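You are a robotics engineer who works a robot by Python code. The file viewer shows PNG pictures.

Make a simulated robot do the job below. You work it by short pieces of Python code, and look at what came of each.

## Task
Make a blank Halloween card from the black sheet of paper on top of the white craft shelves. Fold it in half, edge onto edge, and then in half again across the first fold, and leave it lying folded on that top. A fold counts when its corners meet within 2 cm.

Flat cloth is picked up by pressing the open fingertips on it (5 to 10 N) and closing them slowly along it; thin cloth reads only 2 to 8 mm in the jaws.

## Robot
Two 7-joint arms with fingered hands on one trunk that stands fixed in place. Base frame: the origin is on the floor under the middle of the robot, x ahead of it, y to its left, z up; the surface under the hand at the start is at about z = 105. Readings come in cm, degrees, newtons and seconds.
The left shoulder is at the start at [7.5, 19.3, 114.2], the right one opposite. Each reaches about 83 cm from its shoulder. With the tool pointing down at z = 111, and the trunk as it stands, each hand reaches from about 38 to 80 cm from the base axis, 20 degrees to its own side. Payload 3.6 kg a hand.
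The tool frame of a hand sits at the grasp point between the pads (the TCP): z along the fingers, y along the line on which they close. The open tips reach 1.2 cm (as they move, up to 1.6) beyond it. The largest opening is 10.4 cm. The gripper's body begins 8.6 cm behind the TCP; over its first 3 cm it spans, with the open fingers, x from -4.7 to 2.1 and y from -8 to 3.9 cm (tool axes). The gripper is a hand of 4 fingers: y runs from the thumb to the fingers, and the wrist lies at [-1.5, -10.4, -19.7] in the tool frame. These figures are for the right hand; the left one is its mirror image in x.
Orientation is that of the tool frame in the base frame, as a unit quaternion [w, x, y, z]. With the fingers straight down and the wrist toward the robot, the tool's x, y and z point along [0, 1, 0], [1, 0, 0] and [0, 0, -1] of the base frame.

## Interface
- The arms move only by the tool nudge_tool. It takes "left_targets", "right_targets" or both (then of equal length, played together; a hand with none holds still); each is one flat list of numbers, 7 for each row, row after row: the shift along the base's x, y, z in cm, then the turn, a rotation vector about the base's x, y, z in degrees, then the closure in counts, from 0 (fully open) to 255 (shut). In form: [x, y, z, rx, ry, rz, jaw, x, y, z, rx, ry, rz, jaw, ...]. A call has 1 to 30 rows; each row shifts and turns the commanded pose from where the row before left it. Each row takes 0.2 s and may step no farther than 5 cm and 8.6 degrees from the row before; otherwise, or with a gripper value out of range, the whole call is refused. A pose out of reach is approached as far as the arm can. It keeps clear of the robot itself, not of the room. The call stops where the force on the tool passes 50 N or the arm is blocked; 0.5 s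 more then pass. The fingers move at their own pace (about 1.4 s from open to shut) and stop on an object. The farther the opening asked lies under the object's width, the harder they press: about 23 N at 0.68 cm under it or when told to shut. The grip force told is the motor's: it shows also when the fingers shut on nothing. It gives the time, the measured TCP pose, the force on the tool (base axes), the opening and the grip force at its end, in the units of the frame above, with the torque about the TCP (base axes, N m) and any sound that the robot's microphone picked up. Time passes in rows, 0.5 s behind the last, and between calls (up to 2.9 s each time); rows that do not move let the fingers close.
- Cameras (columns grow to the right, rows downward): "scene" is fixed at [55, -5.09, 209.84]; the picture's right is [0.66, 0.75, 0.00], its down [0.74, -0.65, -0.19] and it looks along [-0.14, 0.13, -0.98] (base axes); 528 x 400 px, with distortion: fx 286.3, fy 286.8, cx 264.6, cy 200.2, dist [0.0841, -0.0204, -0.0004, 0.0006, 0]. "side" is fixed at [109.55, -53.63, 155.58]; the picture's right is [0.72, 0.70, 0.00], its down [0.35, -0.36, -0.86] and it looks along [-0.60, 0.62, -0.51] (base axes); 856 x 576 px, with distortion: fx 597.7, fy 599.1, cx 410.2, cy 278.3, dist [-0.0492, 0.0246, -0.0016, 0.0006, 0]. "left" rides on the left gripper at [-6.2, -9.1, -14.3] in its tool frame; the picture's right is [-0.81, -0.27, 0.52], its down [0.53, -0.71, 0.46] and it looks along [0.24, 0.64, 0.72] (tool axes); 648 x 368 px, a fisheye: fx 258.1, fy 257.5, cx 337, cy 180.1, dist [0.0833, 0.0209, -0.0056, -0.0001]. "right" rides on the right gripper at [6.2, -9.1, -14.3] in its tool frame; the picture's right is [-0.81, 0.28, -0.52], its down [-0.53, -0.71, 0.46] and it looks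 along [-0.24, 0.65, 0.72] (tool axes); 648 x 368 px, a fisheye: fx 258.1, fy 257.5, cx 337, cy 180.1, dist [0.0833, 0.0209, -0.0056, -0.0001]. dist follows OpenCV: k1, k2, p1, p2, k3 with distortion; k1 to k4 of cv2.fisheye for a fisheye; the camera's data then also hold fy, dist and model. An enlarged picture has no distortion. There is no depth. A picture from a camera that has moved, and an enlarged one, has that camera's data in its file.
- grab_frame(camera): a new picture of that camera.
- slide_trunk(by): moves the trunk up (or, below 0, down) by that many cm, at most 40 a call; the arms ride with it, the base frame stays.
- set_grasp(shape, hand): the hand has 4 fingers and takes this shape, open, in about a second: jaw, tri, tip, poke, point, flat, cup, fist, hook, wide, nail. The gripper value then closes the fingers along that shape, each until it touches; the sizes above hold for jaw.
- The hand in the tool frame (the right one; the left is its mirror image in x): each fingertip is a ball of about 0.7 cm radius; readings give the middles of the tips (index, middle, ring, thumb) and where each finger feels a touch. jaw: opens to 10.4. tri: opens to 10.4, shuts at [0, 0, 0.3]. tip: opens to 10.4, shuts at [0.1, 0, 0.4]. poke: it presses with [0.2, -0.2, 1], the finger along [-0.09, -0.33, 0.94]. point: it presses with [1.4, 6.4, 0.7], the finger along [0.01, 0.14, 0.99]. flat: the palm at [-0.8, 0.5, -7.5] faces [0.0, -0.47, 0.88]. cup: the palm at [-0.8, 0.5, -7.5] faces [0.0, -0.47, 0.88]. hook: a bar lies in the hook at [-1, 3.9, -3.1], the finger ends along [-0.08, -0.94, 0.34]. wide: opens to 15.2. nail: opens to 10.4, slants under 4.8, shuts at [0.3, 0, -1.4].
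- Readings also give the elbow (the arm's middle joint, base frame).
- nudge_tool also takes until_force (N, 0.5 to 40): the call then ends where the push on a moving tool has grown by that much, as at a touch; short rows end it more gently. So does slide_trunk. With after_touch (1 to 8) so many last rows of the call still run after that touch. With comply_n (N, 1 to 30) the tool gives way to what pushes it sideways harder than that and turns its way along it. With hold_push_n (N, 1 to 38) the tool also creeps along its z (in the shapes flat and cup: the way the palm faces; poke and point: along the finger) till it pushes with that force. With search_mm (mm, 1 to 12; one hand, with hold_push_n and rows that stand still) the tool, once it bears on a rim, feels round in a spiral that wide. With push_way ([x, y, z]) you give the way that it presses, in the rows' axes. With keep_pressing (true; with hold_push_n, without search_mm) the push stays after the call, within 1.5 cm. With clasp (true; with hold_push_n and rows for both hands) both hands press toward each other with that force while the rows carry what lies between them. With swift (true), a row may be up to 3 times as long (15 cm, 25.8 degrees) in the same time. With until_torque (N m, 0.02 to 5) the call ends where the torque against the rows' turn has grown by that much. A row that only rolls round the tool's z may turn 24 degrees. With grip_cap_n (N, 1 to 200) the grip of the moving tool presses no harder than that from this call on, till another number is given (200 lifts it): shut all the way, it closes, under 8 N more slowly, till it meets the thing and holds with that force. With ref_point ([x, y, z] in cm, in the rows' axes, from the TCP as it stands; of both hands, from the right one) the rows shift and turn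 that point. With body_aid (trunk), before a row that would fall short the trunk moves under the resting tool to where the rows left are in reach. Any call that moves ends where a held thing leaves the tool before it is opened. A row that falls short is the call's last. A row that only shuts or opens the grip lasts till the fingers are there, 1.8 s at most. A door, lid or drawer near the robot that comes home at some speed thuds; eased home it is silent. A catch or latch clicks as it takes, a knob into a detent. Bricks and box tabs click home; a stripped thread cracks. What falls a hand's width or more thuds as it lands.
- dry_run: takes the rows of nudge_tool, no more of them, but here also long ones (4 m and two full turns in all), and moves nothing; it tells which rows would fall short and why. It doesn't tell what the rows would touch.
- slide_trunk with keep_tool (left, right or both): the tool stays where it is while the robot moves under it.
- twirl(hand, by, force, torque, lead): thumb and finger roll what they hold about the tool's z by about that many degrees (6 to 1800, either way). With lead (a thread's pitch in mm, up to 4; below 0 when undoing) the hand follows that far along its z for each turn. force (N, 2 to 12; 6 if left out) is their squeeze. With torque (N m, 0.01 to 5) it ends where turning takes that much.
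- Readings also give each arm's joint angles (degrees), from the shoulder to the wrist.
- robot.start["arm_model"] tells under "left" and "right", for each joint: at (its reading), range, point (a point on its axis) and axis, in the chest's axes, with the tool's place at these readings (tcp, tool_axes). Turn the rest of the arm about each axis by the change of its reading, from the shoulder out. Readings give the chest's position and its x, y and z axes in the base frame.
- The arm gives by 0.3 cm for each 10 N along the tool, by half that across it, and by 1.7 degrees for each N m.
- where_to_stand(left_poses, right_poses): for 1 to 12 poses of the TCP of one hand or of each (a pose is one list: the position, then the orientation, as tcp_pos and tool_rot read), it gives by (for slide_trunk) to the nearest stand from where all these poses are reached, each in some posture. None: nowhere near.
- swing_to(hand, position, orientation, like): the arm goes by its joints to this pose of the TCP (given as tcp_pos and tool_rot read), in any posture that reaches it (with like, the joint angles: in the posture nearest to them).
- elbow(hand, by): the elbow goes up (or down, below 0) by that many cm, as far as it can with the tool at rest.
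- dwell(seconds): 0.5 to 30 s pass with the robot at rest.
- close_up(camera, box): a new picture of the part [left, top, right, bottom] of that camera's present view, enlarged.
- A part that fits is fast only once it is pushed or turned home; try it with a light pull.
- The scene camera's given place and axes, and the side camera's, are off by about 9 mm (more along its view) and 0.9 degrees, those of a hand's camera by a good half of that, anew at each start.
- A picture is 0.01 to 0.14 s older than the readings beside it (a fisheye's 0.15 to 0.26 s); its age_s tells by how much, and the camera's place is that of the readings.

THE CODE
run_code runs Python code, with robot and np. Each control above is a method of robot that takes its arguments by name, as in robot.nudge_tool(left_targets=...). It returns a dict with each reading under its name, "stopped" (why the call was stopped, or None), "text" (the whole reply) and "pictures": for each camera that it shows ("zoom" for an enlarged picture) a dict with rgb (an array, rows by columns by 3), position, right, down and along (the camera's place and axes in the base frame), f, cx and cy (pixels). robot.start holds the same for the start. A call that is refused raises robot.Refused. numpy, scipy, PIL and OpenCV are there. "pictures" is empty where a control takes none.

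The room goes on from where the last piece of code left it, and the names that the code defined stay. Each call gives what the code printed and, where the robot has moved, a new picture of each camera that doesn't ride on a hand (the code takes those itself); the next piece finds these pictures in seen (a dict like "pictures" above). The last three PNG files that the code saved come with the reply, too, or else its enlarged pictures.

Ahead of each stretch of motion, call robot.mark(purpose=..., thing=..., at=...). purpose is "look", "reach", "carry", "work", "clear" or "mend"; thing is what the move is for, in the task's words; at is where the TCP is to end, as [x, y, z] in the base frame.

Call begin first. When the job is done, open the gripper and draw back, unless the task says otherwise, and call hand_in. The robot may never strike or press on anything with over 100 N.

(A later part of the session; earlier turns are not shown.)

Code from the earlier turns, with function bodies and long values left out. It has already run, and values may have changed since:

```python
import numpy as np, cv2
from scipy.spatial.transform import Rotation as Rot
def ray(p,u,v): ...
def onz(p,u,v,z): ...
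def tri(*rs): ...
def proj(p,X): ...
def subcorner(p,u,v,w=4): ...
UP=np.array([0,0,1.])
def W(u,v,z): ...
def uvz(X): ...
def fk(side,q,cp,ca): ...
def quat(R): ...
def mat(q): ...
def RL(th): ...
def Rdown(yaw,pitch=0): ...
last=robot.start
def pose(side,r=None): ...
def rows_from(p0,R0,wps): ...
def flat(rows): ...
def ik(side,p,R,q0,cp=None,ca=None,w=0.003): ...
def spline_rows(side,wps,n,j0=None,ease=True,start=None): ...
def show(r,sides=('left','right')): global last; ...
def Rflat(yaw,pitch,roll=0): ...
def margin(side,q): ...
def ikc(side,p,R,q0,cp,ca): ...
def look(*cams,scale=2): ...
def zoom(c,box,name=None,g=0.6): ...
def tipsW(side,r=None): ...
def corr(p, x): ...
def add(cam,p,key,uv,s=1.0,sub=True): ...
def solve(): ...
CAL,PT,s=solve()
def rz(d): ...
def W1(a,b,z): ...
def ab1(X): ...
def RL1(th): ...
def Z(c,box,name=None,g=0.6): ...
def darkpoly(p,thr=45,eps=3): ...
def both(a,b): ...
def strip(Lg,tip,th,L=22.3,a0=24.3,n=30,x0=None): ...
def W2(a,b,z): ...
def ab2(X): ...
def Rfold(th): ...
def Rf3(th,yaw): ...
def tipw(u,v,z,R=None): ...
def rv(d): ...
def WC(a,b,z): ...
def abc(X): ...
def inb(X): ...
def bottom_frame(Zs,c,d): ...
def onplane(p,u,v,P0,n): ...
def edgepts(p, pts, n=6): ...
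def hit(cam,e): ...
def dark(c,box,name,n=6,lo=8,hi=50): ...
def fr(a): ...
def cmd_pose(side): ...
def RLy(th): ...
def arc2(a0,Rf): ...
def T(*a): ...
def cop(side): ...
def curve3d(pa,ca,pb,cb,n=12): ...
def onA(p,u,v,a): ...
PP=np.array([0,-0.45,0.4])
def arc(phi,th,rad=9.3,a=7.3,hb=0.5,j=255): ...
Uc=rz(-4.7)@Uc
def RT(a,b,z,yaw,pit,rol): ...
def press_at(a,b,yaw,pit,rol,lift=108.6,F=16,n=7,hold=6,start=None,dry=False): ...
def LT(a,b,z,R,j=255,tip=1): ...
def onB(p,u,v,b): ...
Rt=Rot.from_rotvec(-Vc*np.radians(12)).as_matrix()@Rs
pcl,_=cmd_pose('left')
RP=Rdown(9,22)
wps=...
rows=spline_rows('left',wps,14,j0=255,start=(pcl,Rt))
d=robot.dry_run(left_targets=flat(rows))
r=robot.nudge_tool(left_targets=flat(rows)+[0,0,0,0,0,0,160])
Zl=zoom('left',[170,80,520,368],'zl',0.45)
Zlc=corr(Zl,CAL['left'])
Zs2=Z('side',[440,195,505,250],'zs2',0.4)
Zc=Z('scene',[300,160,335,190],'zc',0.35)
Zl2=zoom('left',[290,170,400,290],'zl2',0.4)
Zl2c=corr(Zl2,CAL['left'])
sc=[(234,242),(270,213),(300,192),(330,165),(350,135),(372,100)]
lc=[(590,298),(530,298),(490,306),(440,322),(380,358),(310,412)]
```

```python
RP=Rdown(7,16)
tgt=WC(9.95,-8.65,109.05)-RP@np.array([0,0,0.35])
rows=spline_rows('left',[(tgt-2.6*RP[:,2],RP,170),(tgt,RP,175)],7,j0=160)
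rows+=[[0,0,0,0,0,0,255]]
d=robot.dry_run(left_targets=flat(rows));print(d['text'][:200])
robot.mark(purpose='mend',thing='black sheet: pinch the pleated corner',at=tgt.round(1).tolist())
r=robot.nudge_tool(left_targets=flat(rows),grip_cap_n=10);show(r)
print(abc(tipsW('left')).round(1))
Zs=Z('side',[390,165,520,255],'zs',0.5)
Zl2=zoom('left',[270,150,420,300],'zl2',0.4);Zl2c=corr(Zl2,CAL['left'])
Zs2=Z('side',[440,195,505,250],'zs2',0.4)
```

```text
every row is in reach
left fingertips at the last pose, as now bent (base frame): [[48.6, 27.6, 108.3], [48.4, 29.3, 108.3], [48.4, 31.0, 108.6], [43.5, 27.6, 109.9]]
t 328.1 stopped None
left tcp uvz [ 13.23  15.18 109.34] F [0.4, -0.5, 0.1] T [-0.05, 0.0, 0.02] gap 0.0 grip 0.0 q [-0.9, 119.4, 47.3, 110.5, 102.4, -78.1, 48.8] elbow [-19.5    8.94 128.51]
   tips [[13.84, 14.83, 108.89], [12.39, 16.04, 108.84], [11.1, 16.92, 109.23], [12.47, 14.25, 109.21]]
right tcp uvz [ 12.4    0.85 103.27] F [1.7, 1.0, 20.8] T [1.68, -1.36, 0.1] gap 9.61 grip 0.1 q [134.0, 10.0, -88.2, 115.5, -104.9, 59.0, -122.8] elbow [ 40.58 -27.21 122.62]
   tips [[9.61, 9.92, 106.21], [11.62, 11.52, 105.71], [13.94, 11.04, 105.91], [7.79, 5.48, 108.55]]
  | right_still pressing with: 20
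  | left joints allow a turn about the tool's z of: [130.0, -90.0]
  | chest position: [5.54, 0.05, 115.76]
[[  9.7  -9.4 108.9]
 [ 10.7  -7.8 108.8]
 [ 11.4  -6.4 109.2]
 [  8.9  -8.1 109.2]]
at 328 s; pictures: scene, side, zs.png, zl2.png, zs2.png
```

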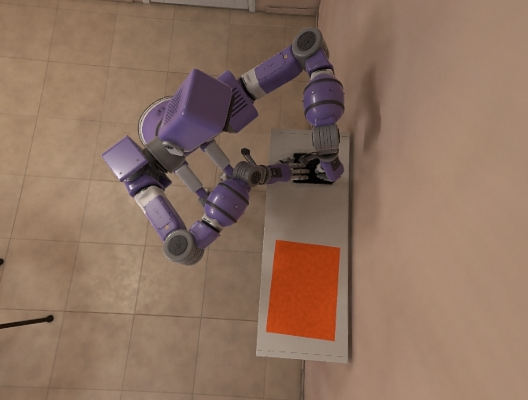

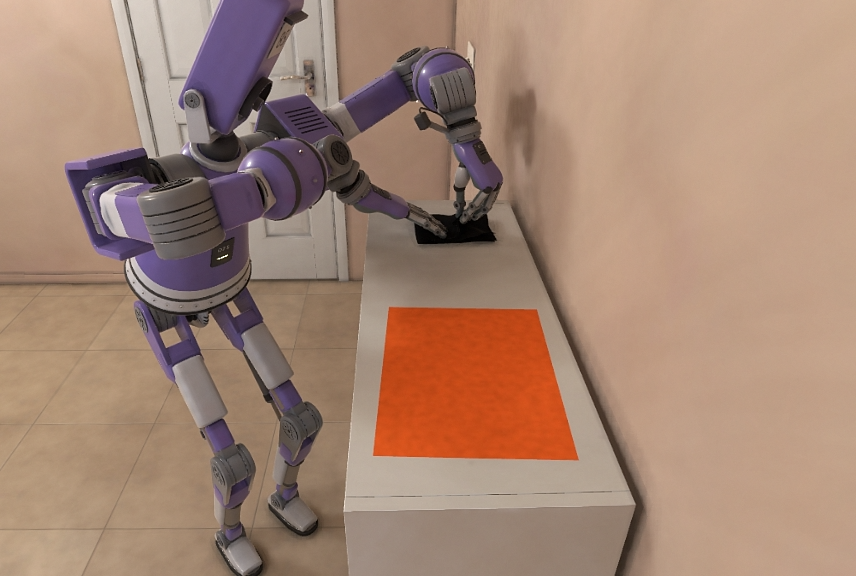

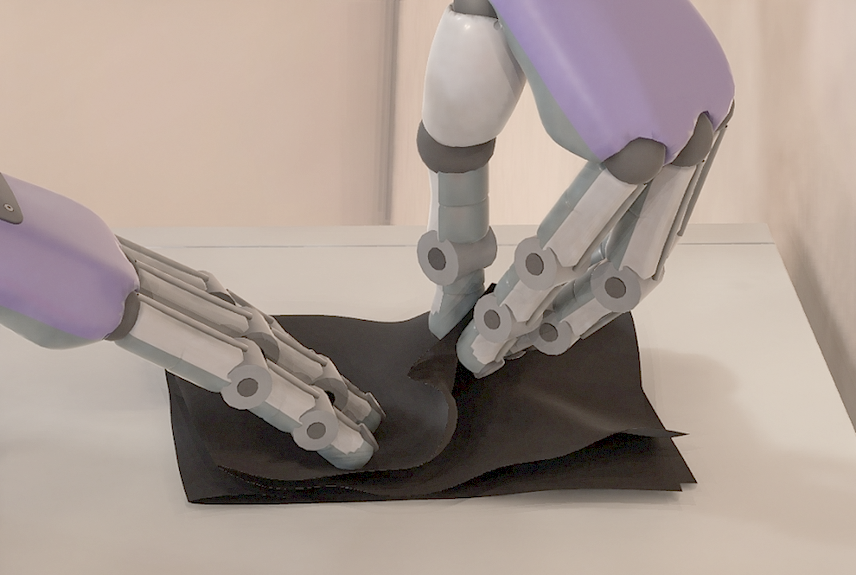

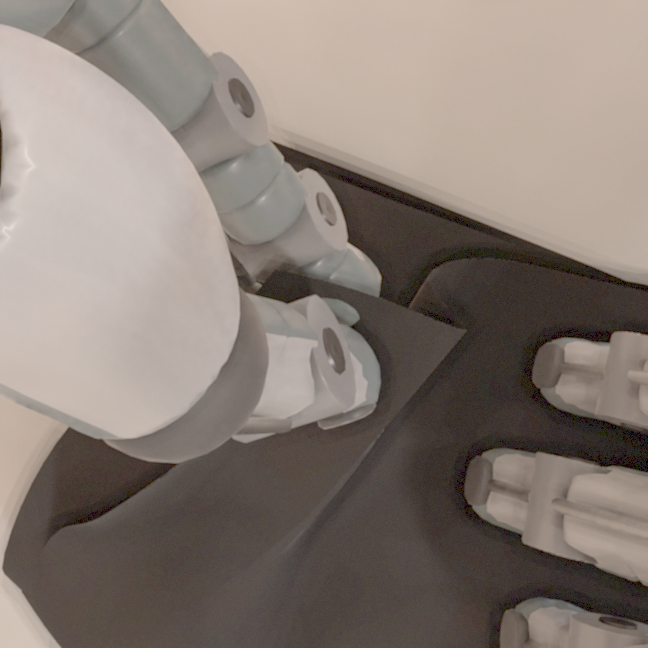

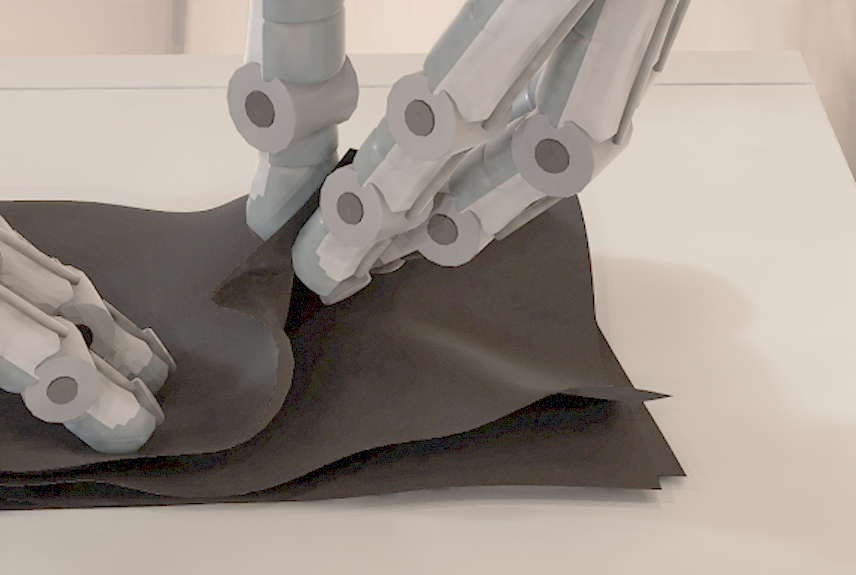

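```python
pl,Rl=pose('left')
def LP(a,b,z,R,j=255): return (WC(a,b,z)-R@PP,R,j)
wps=[LP(11.5,-8.9,110.2,Rdown(13,22)),LP(12.8,-9.3,108.9,Rdown(22,28))]
rows=[[0,0,0,0,0,0,255]]*2+spline_rows('left',wps,10)+[[0,0,0,0,0,0,255]]*3
d=robot.dry_run(left_targets=flat(rows));print(d['text'][:200])
robot.mark(purpose='mend',thing='black sheet: pull the pleat out of the flap',at=wps[-1][0].round(1).tolist())
r=robot.nudge_tool(left_targets=flat(rows),until_force=8);show(r)
print(abc(tipsW('left')).round(1))
Zs=Z('side',[390,165,520,255],'zs',0.5)
Zl2=zoom('left',[270,150,440,320],'zl2',0.4);Zl2c=corr(Zl2,CAL['left'])
Zs2=Z('side',[440,195,505,250],'zs2',0.4)
```

```text
every row is in reach
left fingertips at the last pose, as now bent (base frame): [[49.6, 28.9, 108.6], [48.7, 30.6, 108.5], [48.2, 32.1, 109.0], [48.3, 29.1, 109.2]]
t 331.6 stopped None
left tcp uvz [ 14.36  18.52 109.09] F [-2.2, -0.5, -0.5] T [0.0, 0.01, 0.01] gap 0.0 grip 10.2 q [-8.8, 129.1, 45.6, 91.2, 112.7, -84.0, 50.2] elbow [-13.97   9.76 130.33]
   tips [[14.92, 18.18, 108.67], [13.2, 18.93, 108.61], [11.84, 19.65, 109.03], [13.77, 17.58, 109.21]]
right tcp uvz [ 12.4    0.85 103.25] F [1.1, 2.8, 20.2] T [1.66, -1.36, 0.02] gap 9.61 grip 0.1 q [134.0, 10.0, -88.2, 115.4, -104.8, 59.1, -122.8] elbow [ 40.58 -27.21 122.62]
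   tips [[9.61, 9.99, 106.29], [11.69, 11.48, 105.78], [13.94, 11.05, 105.88], [7.8, 5.49, 108.54]]
  | left_mean force: [-2.46, -0.69, -0.98]
  | right_mean force: [0.62, 1.45, 20.25]
  | right_still pressing with: 20
  | left joints allow a turn about the tool's z of: [110.0, -60.0]
  | chest position: [5.52, 0.06, 115.76]
[[ 13.2 -10.  108.7]
 [ 13.7  -8.2 108.6]
 [ 14.2  -6.8 109. ]
 [ 12.4  -8.9 109.2]]
at 332 s; pictures: scene, side, zs.png, zl2.png, zs2.png
```

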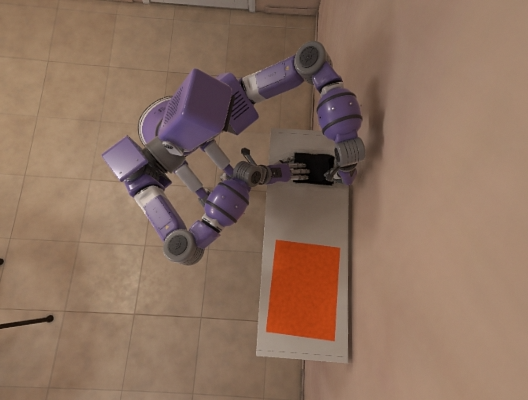

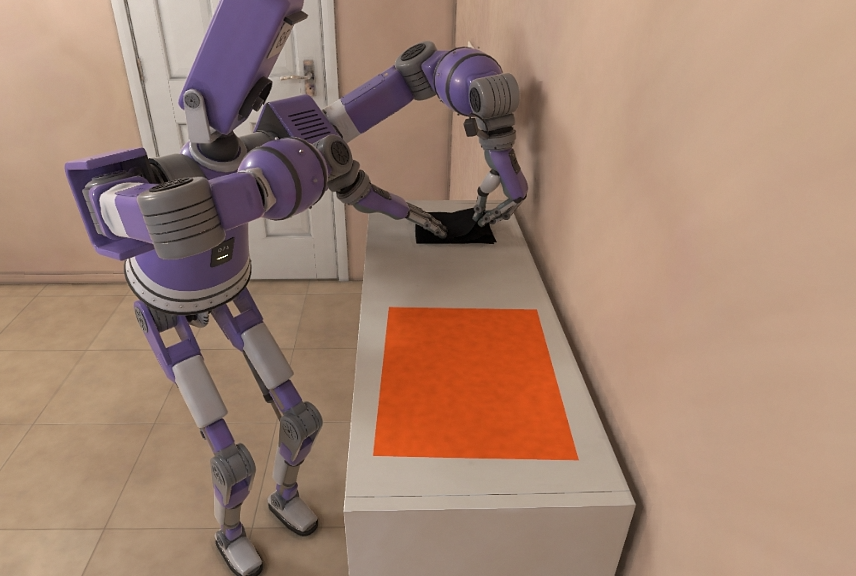

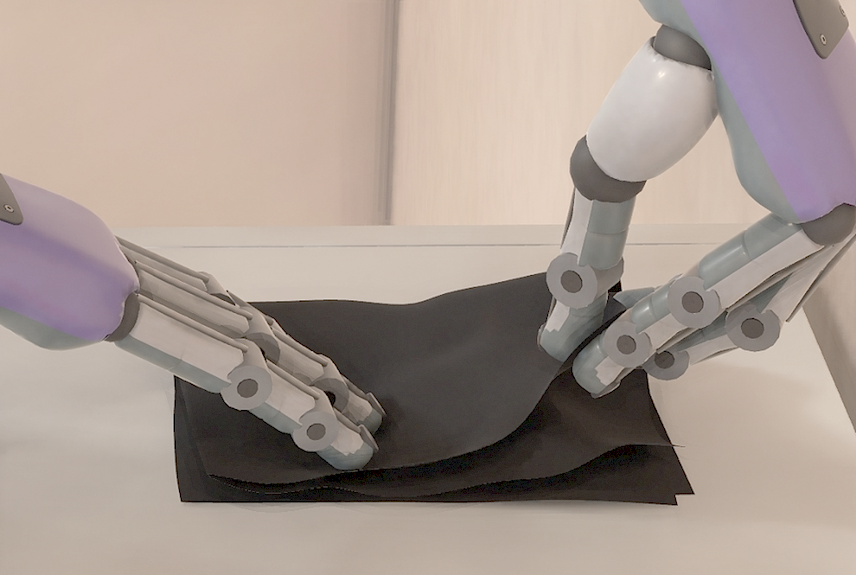

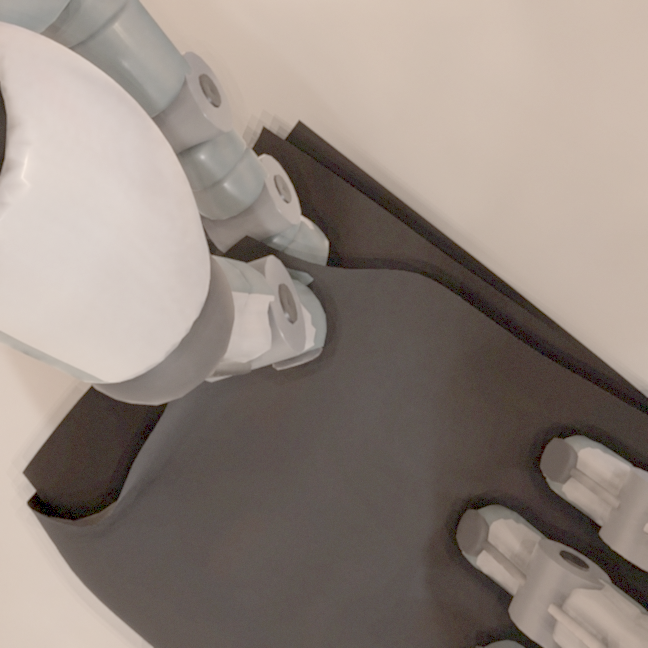

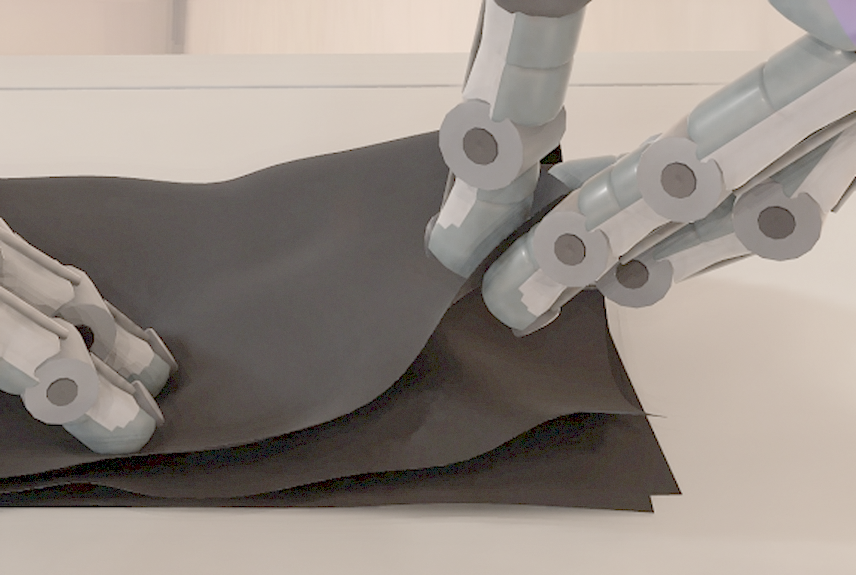

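```python
R3=Rdown(27,31)
wps=[LP(13.9,-9.7,107.1,R3)]
rows=spline_rows('left',wps,6)+[[0,0,0,0,0,0,255]]*3
d=robot.dry_run(left_targets=flat(rows));print(d['text'][:200])
robot.mark(purpose='mend',thing='black sheet: lay the corner down',at=wps[-1][0].round(1).tolist())
r=robot.nudge_tool(left_targets=flat(rows),until_force=6);show(r)
print(abc(tipsW('left')).round(1))
Zs=Z('side',[400,165,530,255],'zs',0.5)
Zl2=zoom('left',[270,150,440,320],'zl2',0.4);Zl2c=corr(Zl2,CAL['left'])
Zs2=Z('side',[440,195,505,250],'zs2',0.4)
```

```text
every row is in reach
left fingertips at the last pose, as now bent (base frame): [[50.5, 29.3, 106.8], [49.7, 30.9, 106.7], [49.0, 32.3, 107.1], [49.4, 29.5, 107.4]]
t 333.7 stopped None
left tcp uvz [ 14.92  19.31 107.22] F [-4.4, -1.0, -0.5] T [-0.03, 0.01, 0.02] gap 0.0 grip 10.4 q [-12.4, 130.4, 44.8, 87.2, 114.7, -83.2, 52.1] elbow [-12.64  10.08 129.51]
   tips [[15.49, 19.0, 106.81], [13.72, 19.6, 106.74], [12.31, 20.23, 107.14], [14.41, 18.23, 107.36]]
right tcp uvz [ 12.39   1.09 103.39] F [1.8, 3.3, 21.8] T [1.66, -1.37, -0.03] gap 9.61 grip 0.0 q [134.0, 9.9, -88.2, 115.3, -104.8, 59.1, -122.8] elbow [ 40.58 -27.21 122.62]
   tips [[9.61, 10.22, 106.45], [11.55, 11.68, 105.91], [13.94, 11.28, 106.03], [7.79, 5.72, 108.69]]
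  | left_mean force: [-4.74, -1.65, -0.43]
  | right_mean force: [2.67, 3.31, 20.91]
  | right_still pressing with: 20
  | left joints allow a turn about the tool's z of: [110.0, -60.0]
  | chest position: [5.52, 0.07, 115.76]
[[ 14.1 -10.5 106.8]
 [ 14.4  -8.6 106.7]
 [ 14.9  -7.2 107.1]
 [ 13.1  -9.5 107.4]]
at 334 s; pictures: scene, side, zs.png, zl2.png, zs2.png
```

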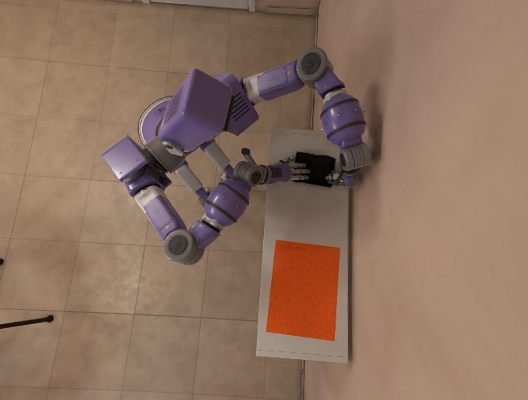

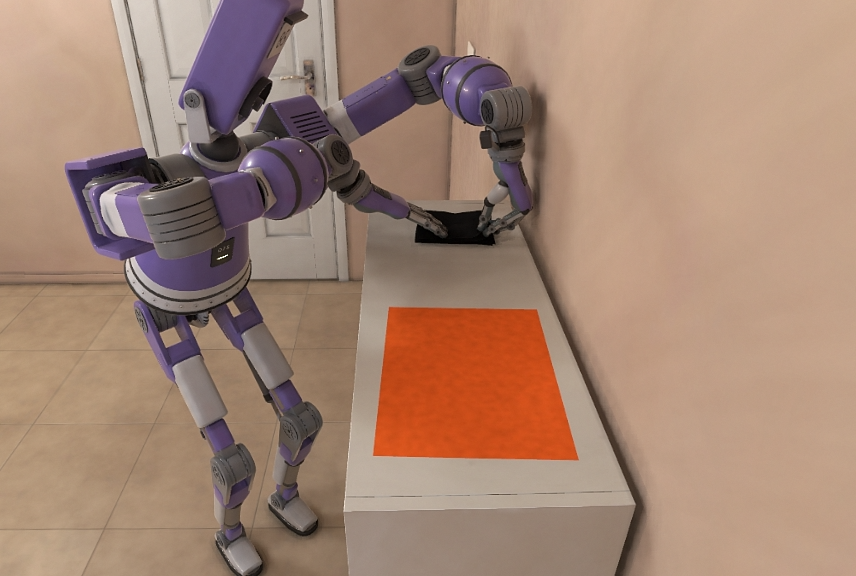

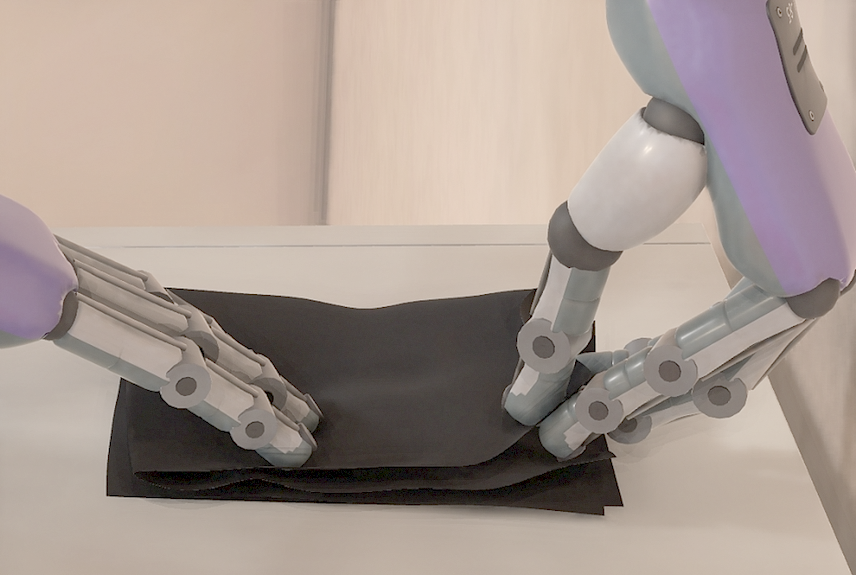

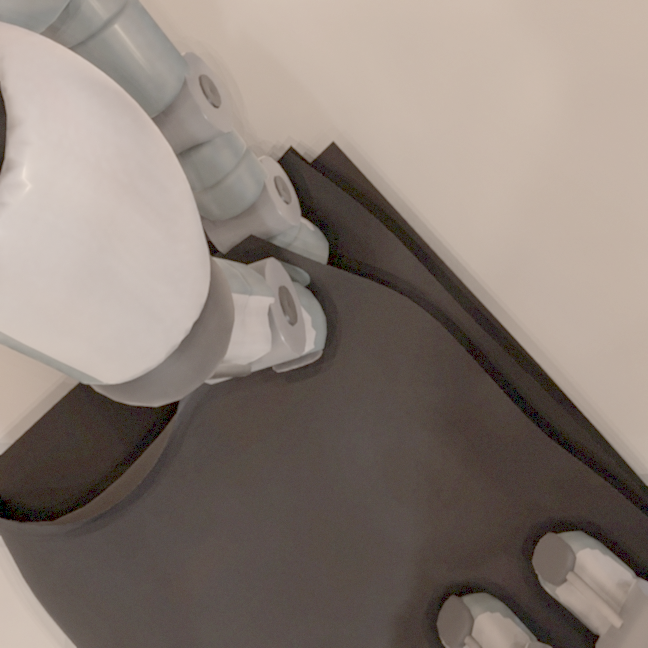

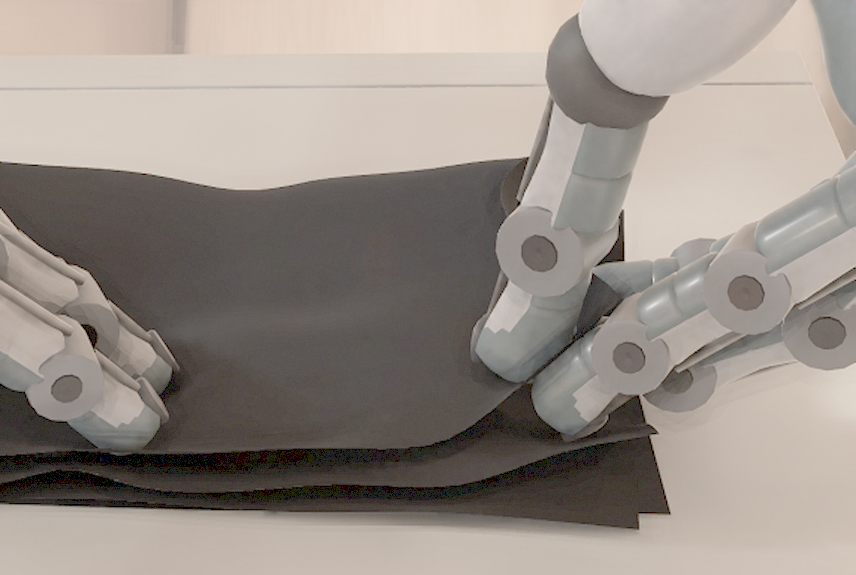

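```python
pl,Rl=pose('left');P=abc(pl)
R4=Rflat(38,3,-4)
tl=np.array([[-0.55,0.25,0.38],[1.1,0.3,0.35],[2.8,0.0,0.0],[0,-0.8,0.4]])
print(abc(tl@R4.T+WC(14,-9,106.2)).round(2).tolist())
rows=rows_from(pl,R3,[(pl-0.1*Uc+0.25*UP,R3,232),(pl-0.1*Uc+0.6*UP,R3,205),(pl-0.1*Uc+1.0*UP,R3,178),(pl-0.1*Uc+1.4*UP,R3,150)])
s0=(pl-0.1*Uc+1.4*UP,R3)
w2=[(WC(P[0]+0.2,P[1],111.0),Rdown(30,20),150),(WC(13.9,-9.3,113.0),R4,200)]
rows+=spline_rows('left',w2,7,j0=150,start=s0)
d=robot.dry_run(left_targets=flat(rows));print(d['text'][:200])
robot.mark(purpose='clear',thing='black sheet: let go of the corner',at=w2[-1][0].round(1).tolist())
r=robot.nudge_tool(left_targets=flat(rows));show(r)
print(abc(tipsW('left')).round(1))
Zs=Z('side',[390,165,520,255],'zs',0.5)
Zl=zoom('left',[200,120,500,368],'zl',0.45);Zlc=corr(Zl,CAL['left'])
Zs2=Z('side',[440,195,505,250],'zs2',0.4)
```

```text
[[14.21, -9.58, 105.85], [14.32, -7.94, 105.76], [14.09, -6.21, 106.0], [13.18, -9.0, 105.84]]
every row is in reach
left fingertips at the last pose, as now bent (base frame): [[50.2, 29.6, 112.6], [49.1, 31.0, 112.4], [48.0, 32.2, 112.7], [48.8, 29.4, 112.6]]
t 336.4 stopped None
left tcp uvz [ 14.45  19.28 112.97] F [0.4, 0.1, 0.9] T [-0.01, 0.0, -0.02] gap 2.77 grip 5.7 q [5.7, 124.6, 42.0, 111.7, 90.9, -80.0, 83.4] elbow [-18.72   7.4  131.58]
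   tips [[15.27, 20.97, 112.6], [13.71, 21.23, 112.48], [11.98, 21.66, 112.67], [14.16, 17.35, 112.88]]
right tcp uvz [ 12.4    1.1  103.39] F [2.0, 2.3, 20.3] T [1.68, -1.37, -0.03] gap 9.61 grip 0.1 q [134.0, 10.0, -88.2, 115.3, -104.9, 59.1, -122.7] elbow [ 40.58 -27.21 122.62]
   tips [[9.62, 10.24, 106.45], [11.55, 11.63, 105.82], [13.95, 11.17, 105.93], [7.81, 5.73, 108.69]]
  | right_still pressing with: 20
  | left joints allow a turn about the tool's z of: [160.0, -80.0]
  | chest position: [5.55, 0.08, 115.77]
[[ 16.  -10.  112.6]
 [ 16.   -8.4 112.5]
 [ 16.2  -6.6 112.7]
 [ 12.2  -9.4 112.9]]
at 336 s; pictures: scene, side, zs.png, zl.png, zs2.png
```

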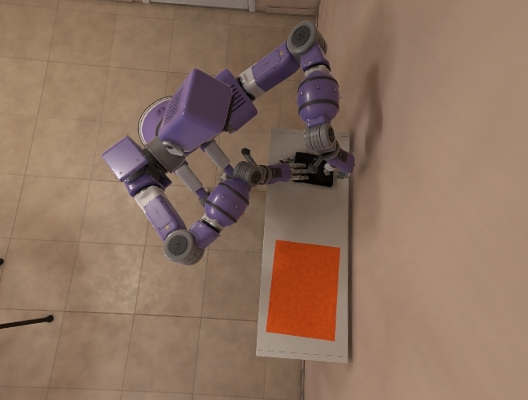

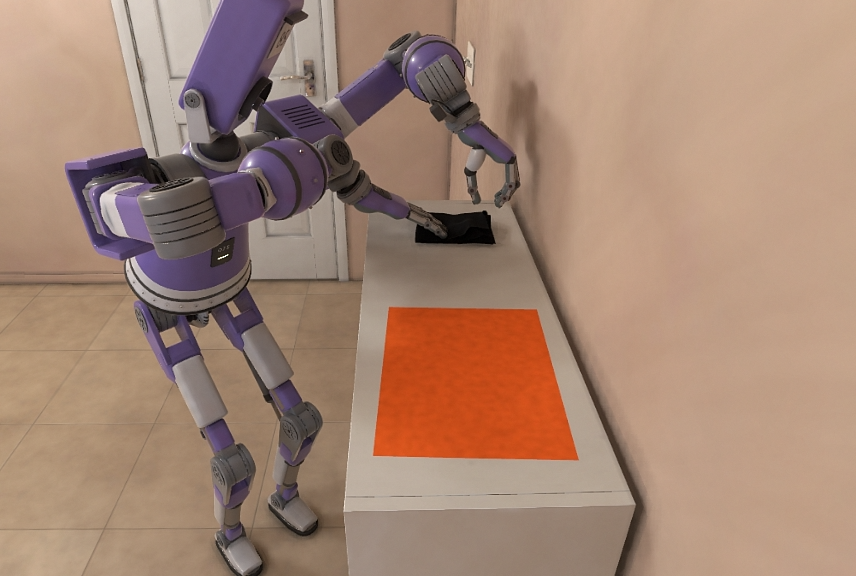

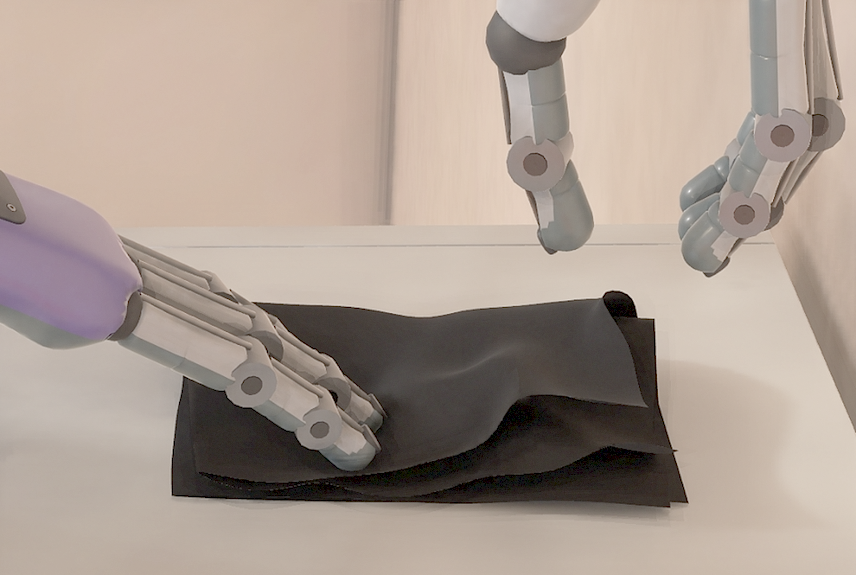

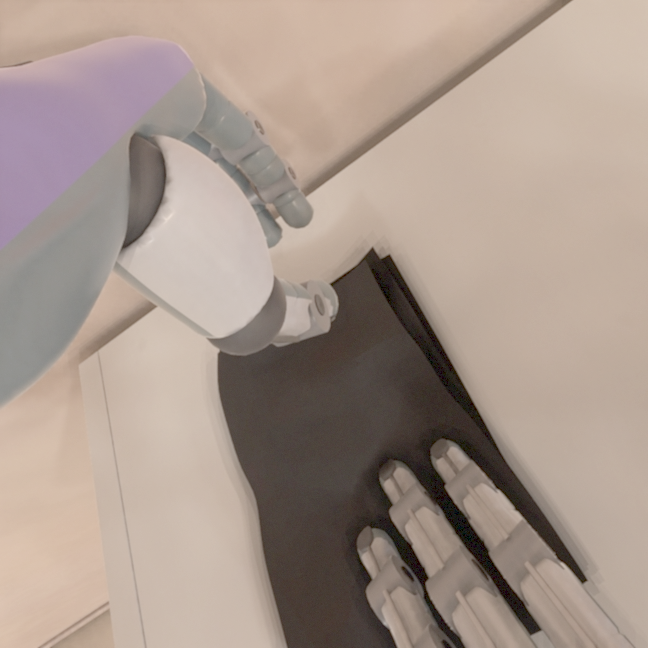

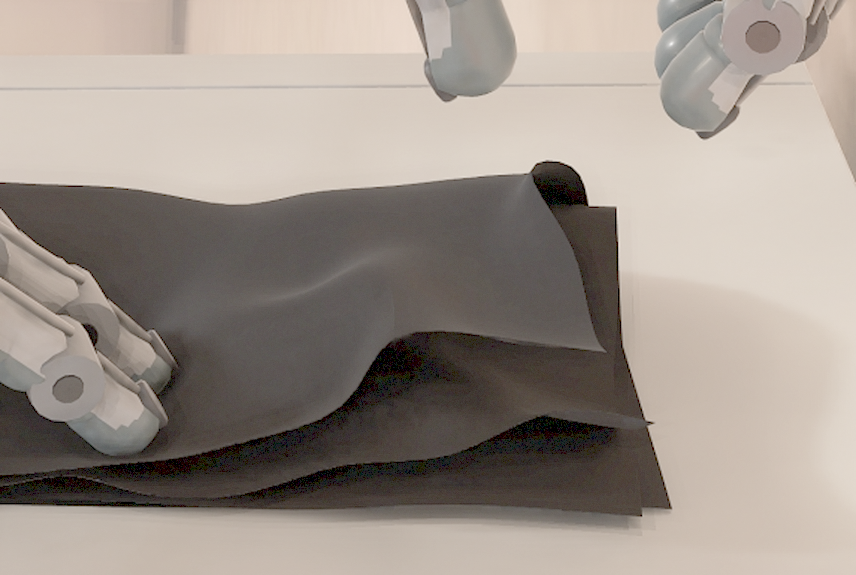

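```python
Zl2=zoom('left',[340,200,410,270],'zl2',0.35);Zl2c=corr(Zl2,CAL['left'])
Zc=Z('scene',[305,160,345,195],'zc',0.35)
for nm,q in dict(C=(605,351),B=(654,423),A=(641,516),D=(671,508),step=(400,335)).items():
    X=[WC(*onB(Zs2,*q,b)) for b in (-10,-11,-12,-13)]
    print(nm,abc(X).round(1).tolist(),proj(Zl2c,X).round().tolist())
```

```text
C [[14.5, -10.0, 107.4], [14.4, -11.0, 107.9], [14.4, -12.0, 108.4], [14.3, -13.0, 108.9]] [[258.0, 317.0], [333.0, 260.0], [411.0, 200.0], [494.0, 136.0]]
B [[15.5, -10.0, 106.0], [15.4, -11.0, 106.5], [15.3, -12.0, 107.0], [15.2, -13.0, 107.5]] [[265.0, 277.0], [334.0, 224.0], [407.0, 167.0], [484.0, 107.0]]
A [[15.4, -10.0, 104.2], [15.3, -11.0, 104.7], [15.2, -12.0, 105.2], [15.1, -13.0, 105.7]] [[324.0, 334.0], [391.0, 284.0], [460.0, 232.0], [534.0, 176.0]]
D [[15.9, -10.0, 104.3], [15.8, -11.0, 104.8], [15.7, -12.0, 105.3], [15.6, -13.0, 105.8]] [[299.0, 290.0], [365.0, 240.0], [434.0, 187.0], [506.0, 132.0]]
step [[10.9, -10.0, 107.6], [10.8, -11.0, 108.1], [10.8, -12.0, 108.6], [10.7, -13.0, 109.0]] [[420.0, 660.0], [507.0, 602.0], [598.0, 541.0], [696.0, 476.0]]
at 336 s; pictures: zl2.png, zc.png
```

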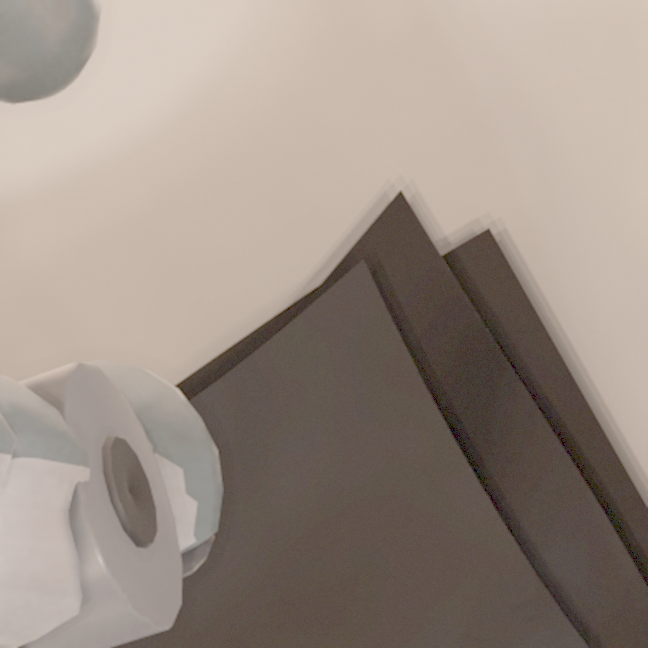

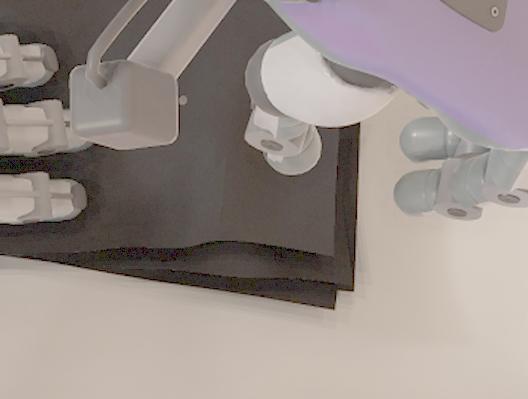

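```python
R4=Rflat(38,1,-3)
wps=[(WC(12.1,-9.6,109.6),R4,218),(WC(12.7,-9.8,106.4),R4,208)]
rows=spline_rows('left',wps,9,j0=205)
d=robot.dry_run(left_targets=flat(rows));print(d['text'][:200])
robot.mark(purpose='work',thing='black sheet: press the corners flat',at=wps[-1][0].round(1).tolist())
r=robot.nudge_tool(left_targets=flat(rows),until_force=12);show(r,('left',))
r=robot.nudge_tool(left_targets=[0,0,0,0,0,0,208]*6,hold_push_n=14,push_way=[0,0,-1],keep_pressing=True);show(r,('left',))
Zs1=Z('side',[440,195,505,250],'zs1',0.4)
r=robot.dwell(seconds=15);show(r)
print(abc(tipsW('left')).round(1))
Zs=Z('side',[390,165,520,255],'zs',0.5)
Zs2=Z('side',[440,195,505,250],'zs2',0.4)
```

```text
every row is in reach
left fingertips at the last pose, as now bent (base frame): [[50.6, 29.4, 106.1], [49.6, 30.7, 106.0], [48.6, 32.1, 106.2], [47.2, 27.5, 106.2]]
t 339.8 stopped None
left tcp uvz [ 14.51  17.54 106.35] F [-1.7, 0.6, 1.9] T [0.0, 0.05, 0.0] gap 2.08 grip 0.1 q [1.6, 124.5, 37.8, 121.6, 81.5, -76.1, 95.0] elbow [-18.16   8.37 130.29]
   tips [[15.44, 19.18, 105.98], [13.62, 19.34, 105.97], [12.03, 19.71, 106.18], [14.18, 15.79, 106.1]]
  | right_still pressing with: 20
  | left joints allow a turn about the tool's z of: [220.0, -100.0]
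  | chest position: [5.53, 0.07, 115.78]
t 341.5 stopped None
left tcp uvz [ 14.62  17.52 106.21] F [-1.7, 0.5, 12.2] T [0.12, 0.01, -0.06] gap 2.12 grip 2.6 q [1.4, 124.5, 37.6, 121.9, 80.8, -75.8, 95.4] elbow [-17.84   7.96 130.6 ]
   tips [[15.55, 19.16, 105.85], [13.73, 19.33, 105.84], [12.14, 19.7, 106.06], [14.28, 15.76, 105.95]]
  | left_mean force: [-1.71, 0.88, 11.69]
  | left_still pressing with: 14
  | right_mean force: [3.06, 3.52, 20.86]
  | right_still pressing with: 20
  | left joints allow a turn about the tool's z of: [230.0, -100.0]
  | chest position: [5.52, -0.07, 115.74]
t 356.5 stopped None
left tcp uvz [ 14.61  17.64 106.22] F [1.6, 2.6, 12.9] T [0.19, 0.03, -0.08] gap 1.85 grip 0.4 q [1.3, 124.6, 37.4, 122.1, 80.3, -75.7, 95.8] elbow [-17.59   8.31 130.56]
   tips [[15.44, 18.74, 105.95], [13.8, 19.27, 105.95], [12.0, 19.4, 106.01], [14.56, 16.4, 106.06]]
right tcp uvz [ 12.39   1.04 103.39] F [2.1, 2.5, 20.3] T [1.64, -1.32, -0.05] gap 9.61 grip 0.0 q [134.0, 10.0, -88.2, 115.3, -104.9, 59.1, -122.7] elbow [ 40.53 -26.74 122.47]
   tips [[9.61, 10.17, 106.45], [11.53, 11.63, 105.8], [14.03, 11.28, 106.01], [7.8, 5.67, 108.69]]
  | left_mean force: [1.53, 2.47, 13.07]
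  | left_still pressing with: 14
  | right_mean force: [2.16, 2.28, 20.38]
  | right_still pressing with: 20
  | chest position: [5.55, -0.06, 115.74]
[[ 13.8 -10.4 106. ]
 [ 14.1  -8.7 106. ]
 [ 14.   -6.9 106. ]
 [ 11.4  -9.9 106.1]]
at 357 s; pictures: scene, side, zs1.png, zs.png, zs2.png
```

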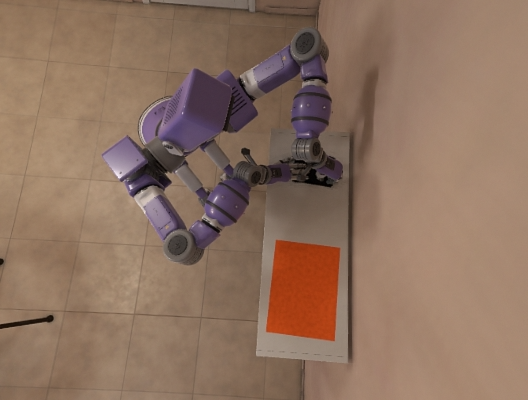

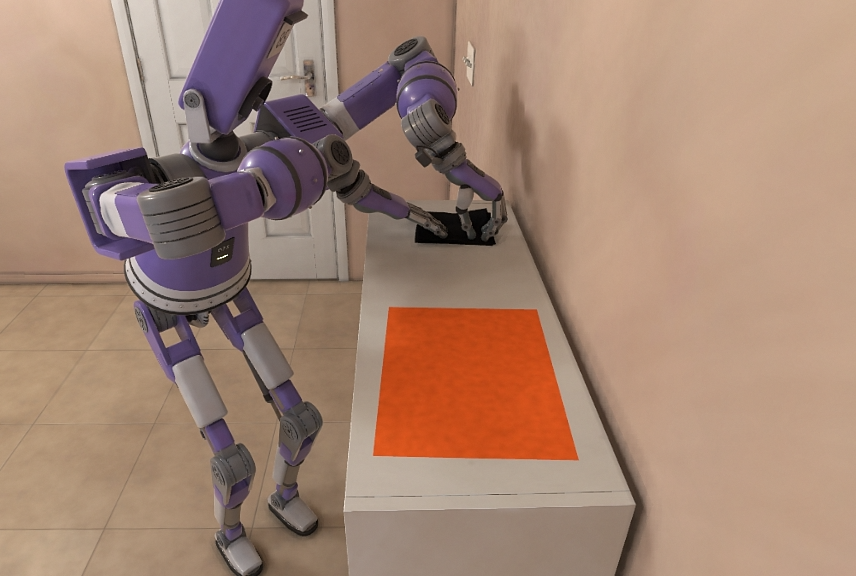

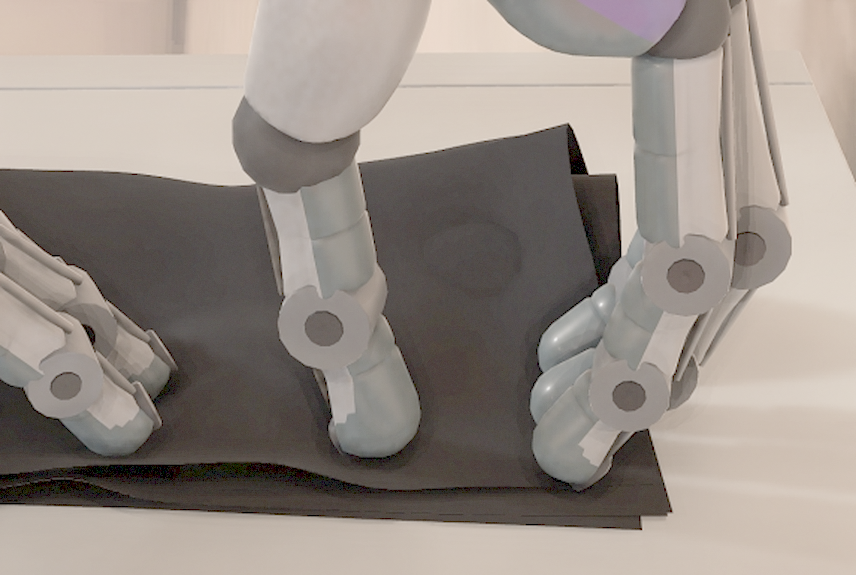

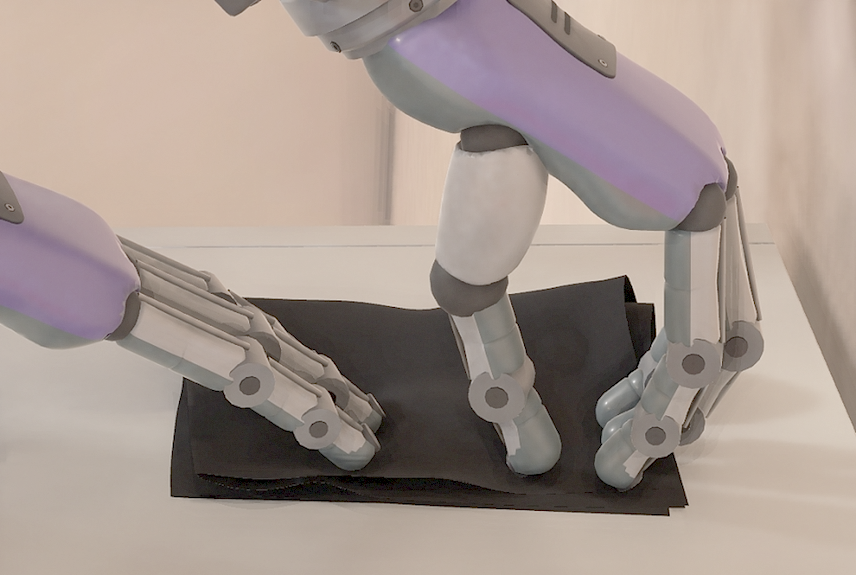

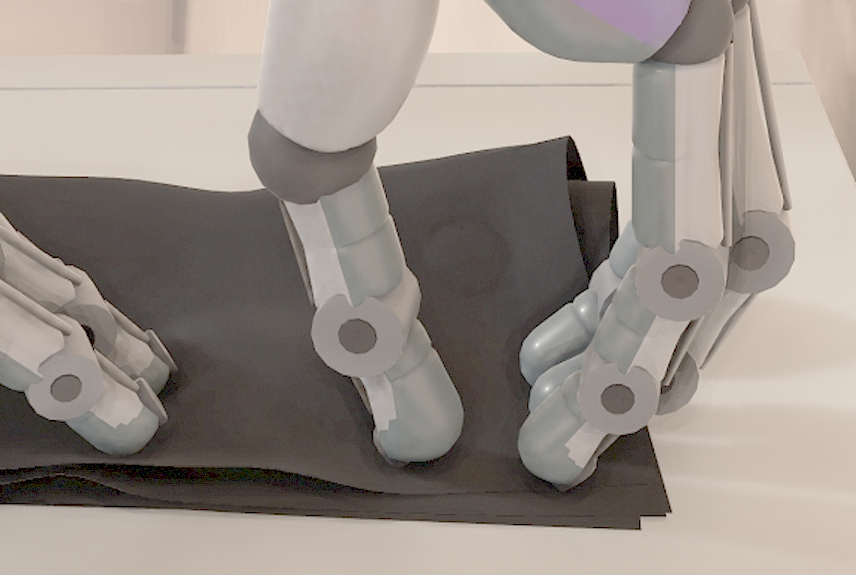

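```python
pl,Rl=pose('left');pcl,_=cmd_pose('left');P=abc(pl)
w=[(pl+2.0*UP,R4,208),(WC(P[0]-0.5,P[1]+2.5,114.5),R4,205)]
rows=spline_rows('left',w,7,j0=208,start=(pcl,R4))
d=robot.dry_run(left_targets=flat(rows));print(d['text'][:200])
robot.mark(purpose='clear',thing='black sheet: lift off the corners',at=w[-1][0].round(1).tolist())
r=robot.nudge_tool(left_targets=flat(rows)+[0,0,0,0,0,0,205]);show(r)
Zs=Z('side',[390,165,520,255],'zs',0.5)
Zl=zoom('left',[250,130,470,350],'zl',0.4);Zlc=corr(Zl,CAL['left'])
Zs2=Z('side',[440,195,505,250],'zs2',0.4)
```

```text
every row is in reach
left fingertips at the last pose, as now bent (base frame): [[48.2, 30.6, 114.2], [47.3, 32.1, 114.3], [46.1, 33.3, 114.3], [45.9, 29.5, 114.4]]
t 358.3 stopped None
left tcp uvz [ 11.86  17.42 114.55] F [-0.2, -0.6, 0.1] T [0.0, 0.01, -0.01] gap 2.04 grip 0.1 q [12.2, 123.1, 40.4, 116.7, 91.3, -84.0, 84.0] elbow [-20.96   6.31 132.  ]
   tips [[12.73, 18.95, 114.08], [11.11, 19.25, 113.95], [9.39, 19.66, 114.28], [11.59, 15.68, 114.34]]
right tcp uvz [ 12.39   1.08 103.39] F [1.9, 2.5, 21.1] T [1.71, -1.35, 0.0] gap 9.61 grip 0.1 q [134.0, 10.0, -88.2, 115.3, -104.9, 59.1, -122.8] elbow [ 40.53 -26.74 122.47]
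   tips [[9.61, 10.22, 106.45], [11.6, 11.65, 105.86], [14.03, 11.32, 106.01], [7.8, 5.71, 108.69]]
  | right_still pressing with: 20
  | left joints allow a turn about the tool's z of: [170.0, -80.0]
  | chest position: [5.6, -0.07, 115.8]
at 358 s; pictures: scene, side, zs.png, zl.png, zs2.png
```

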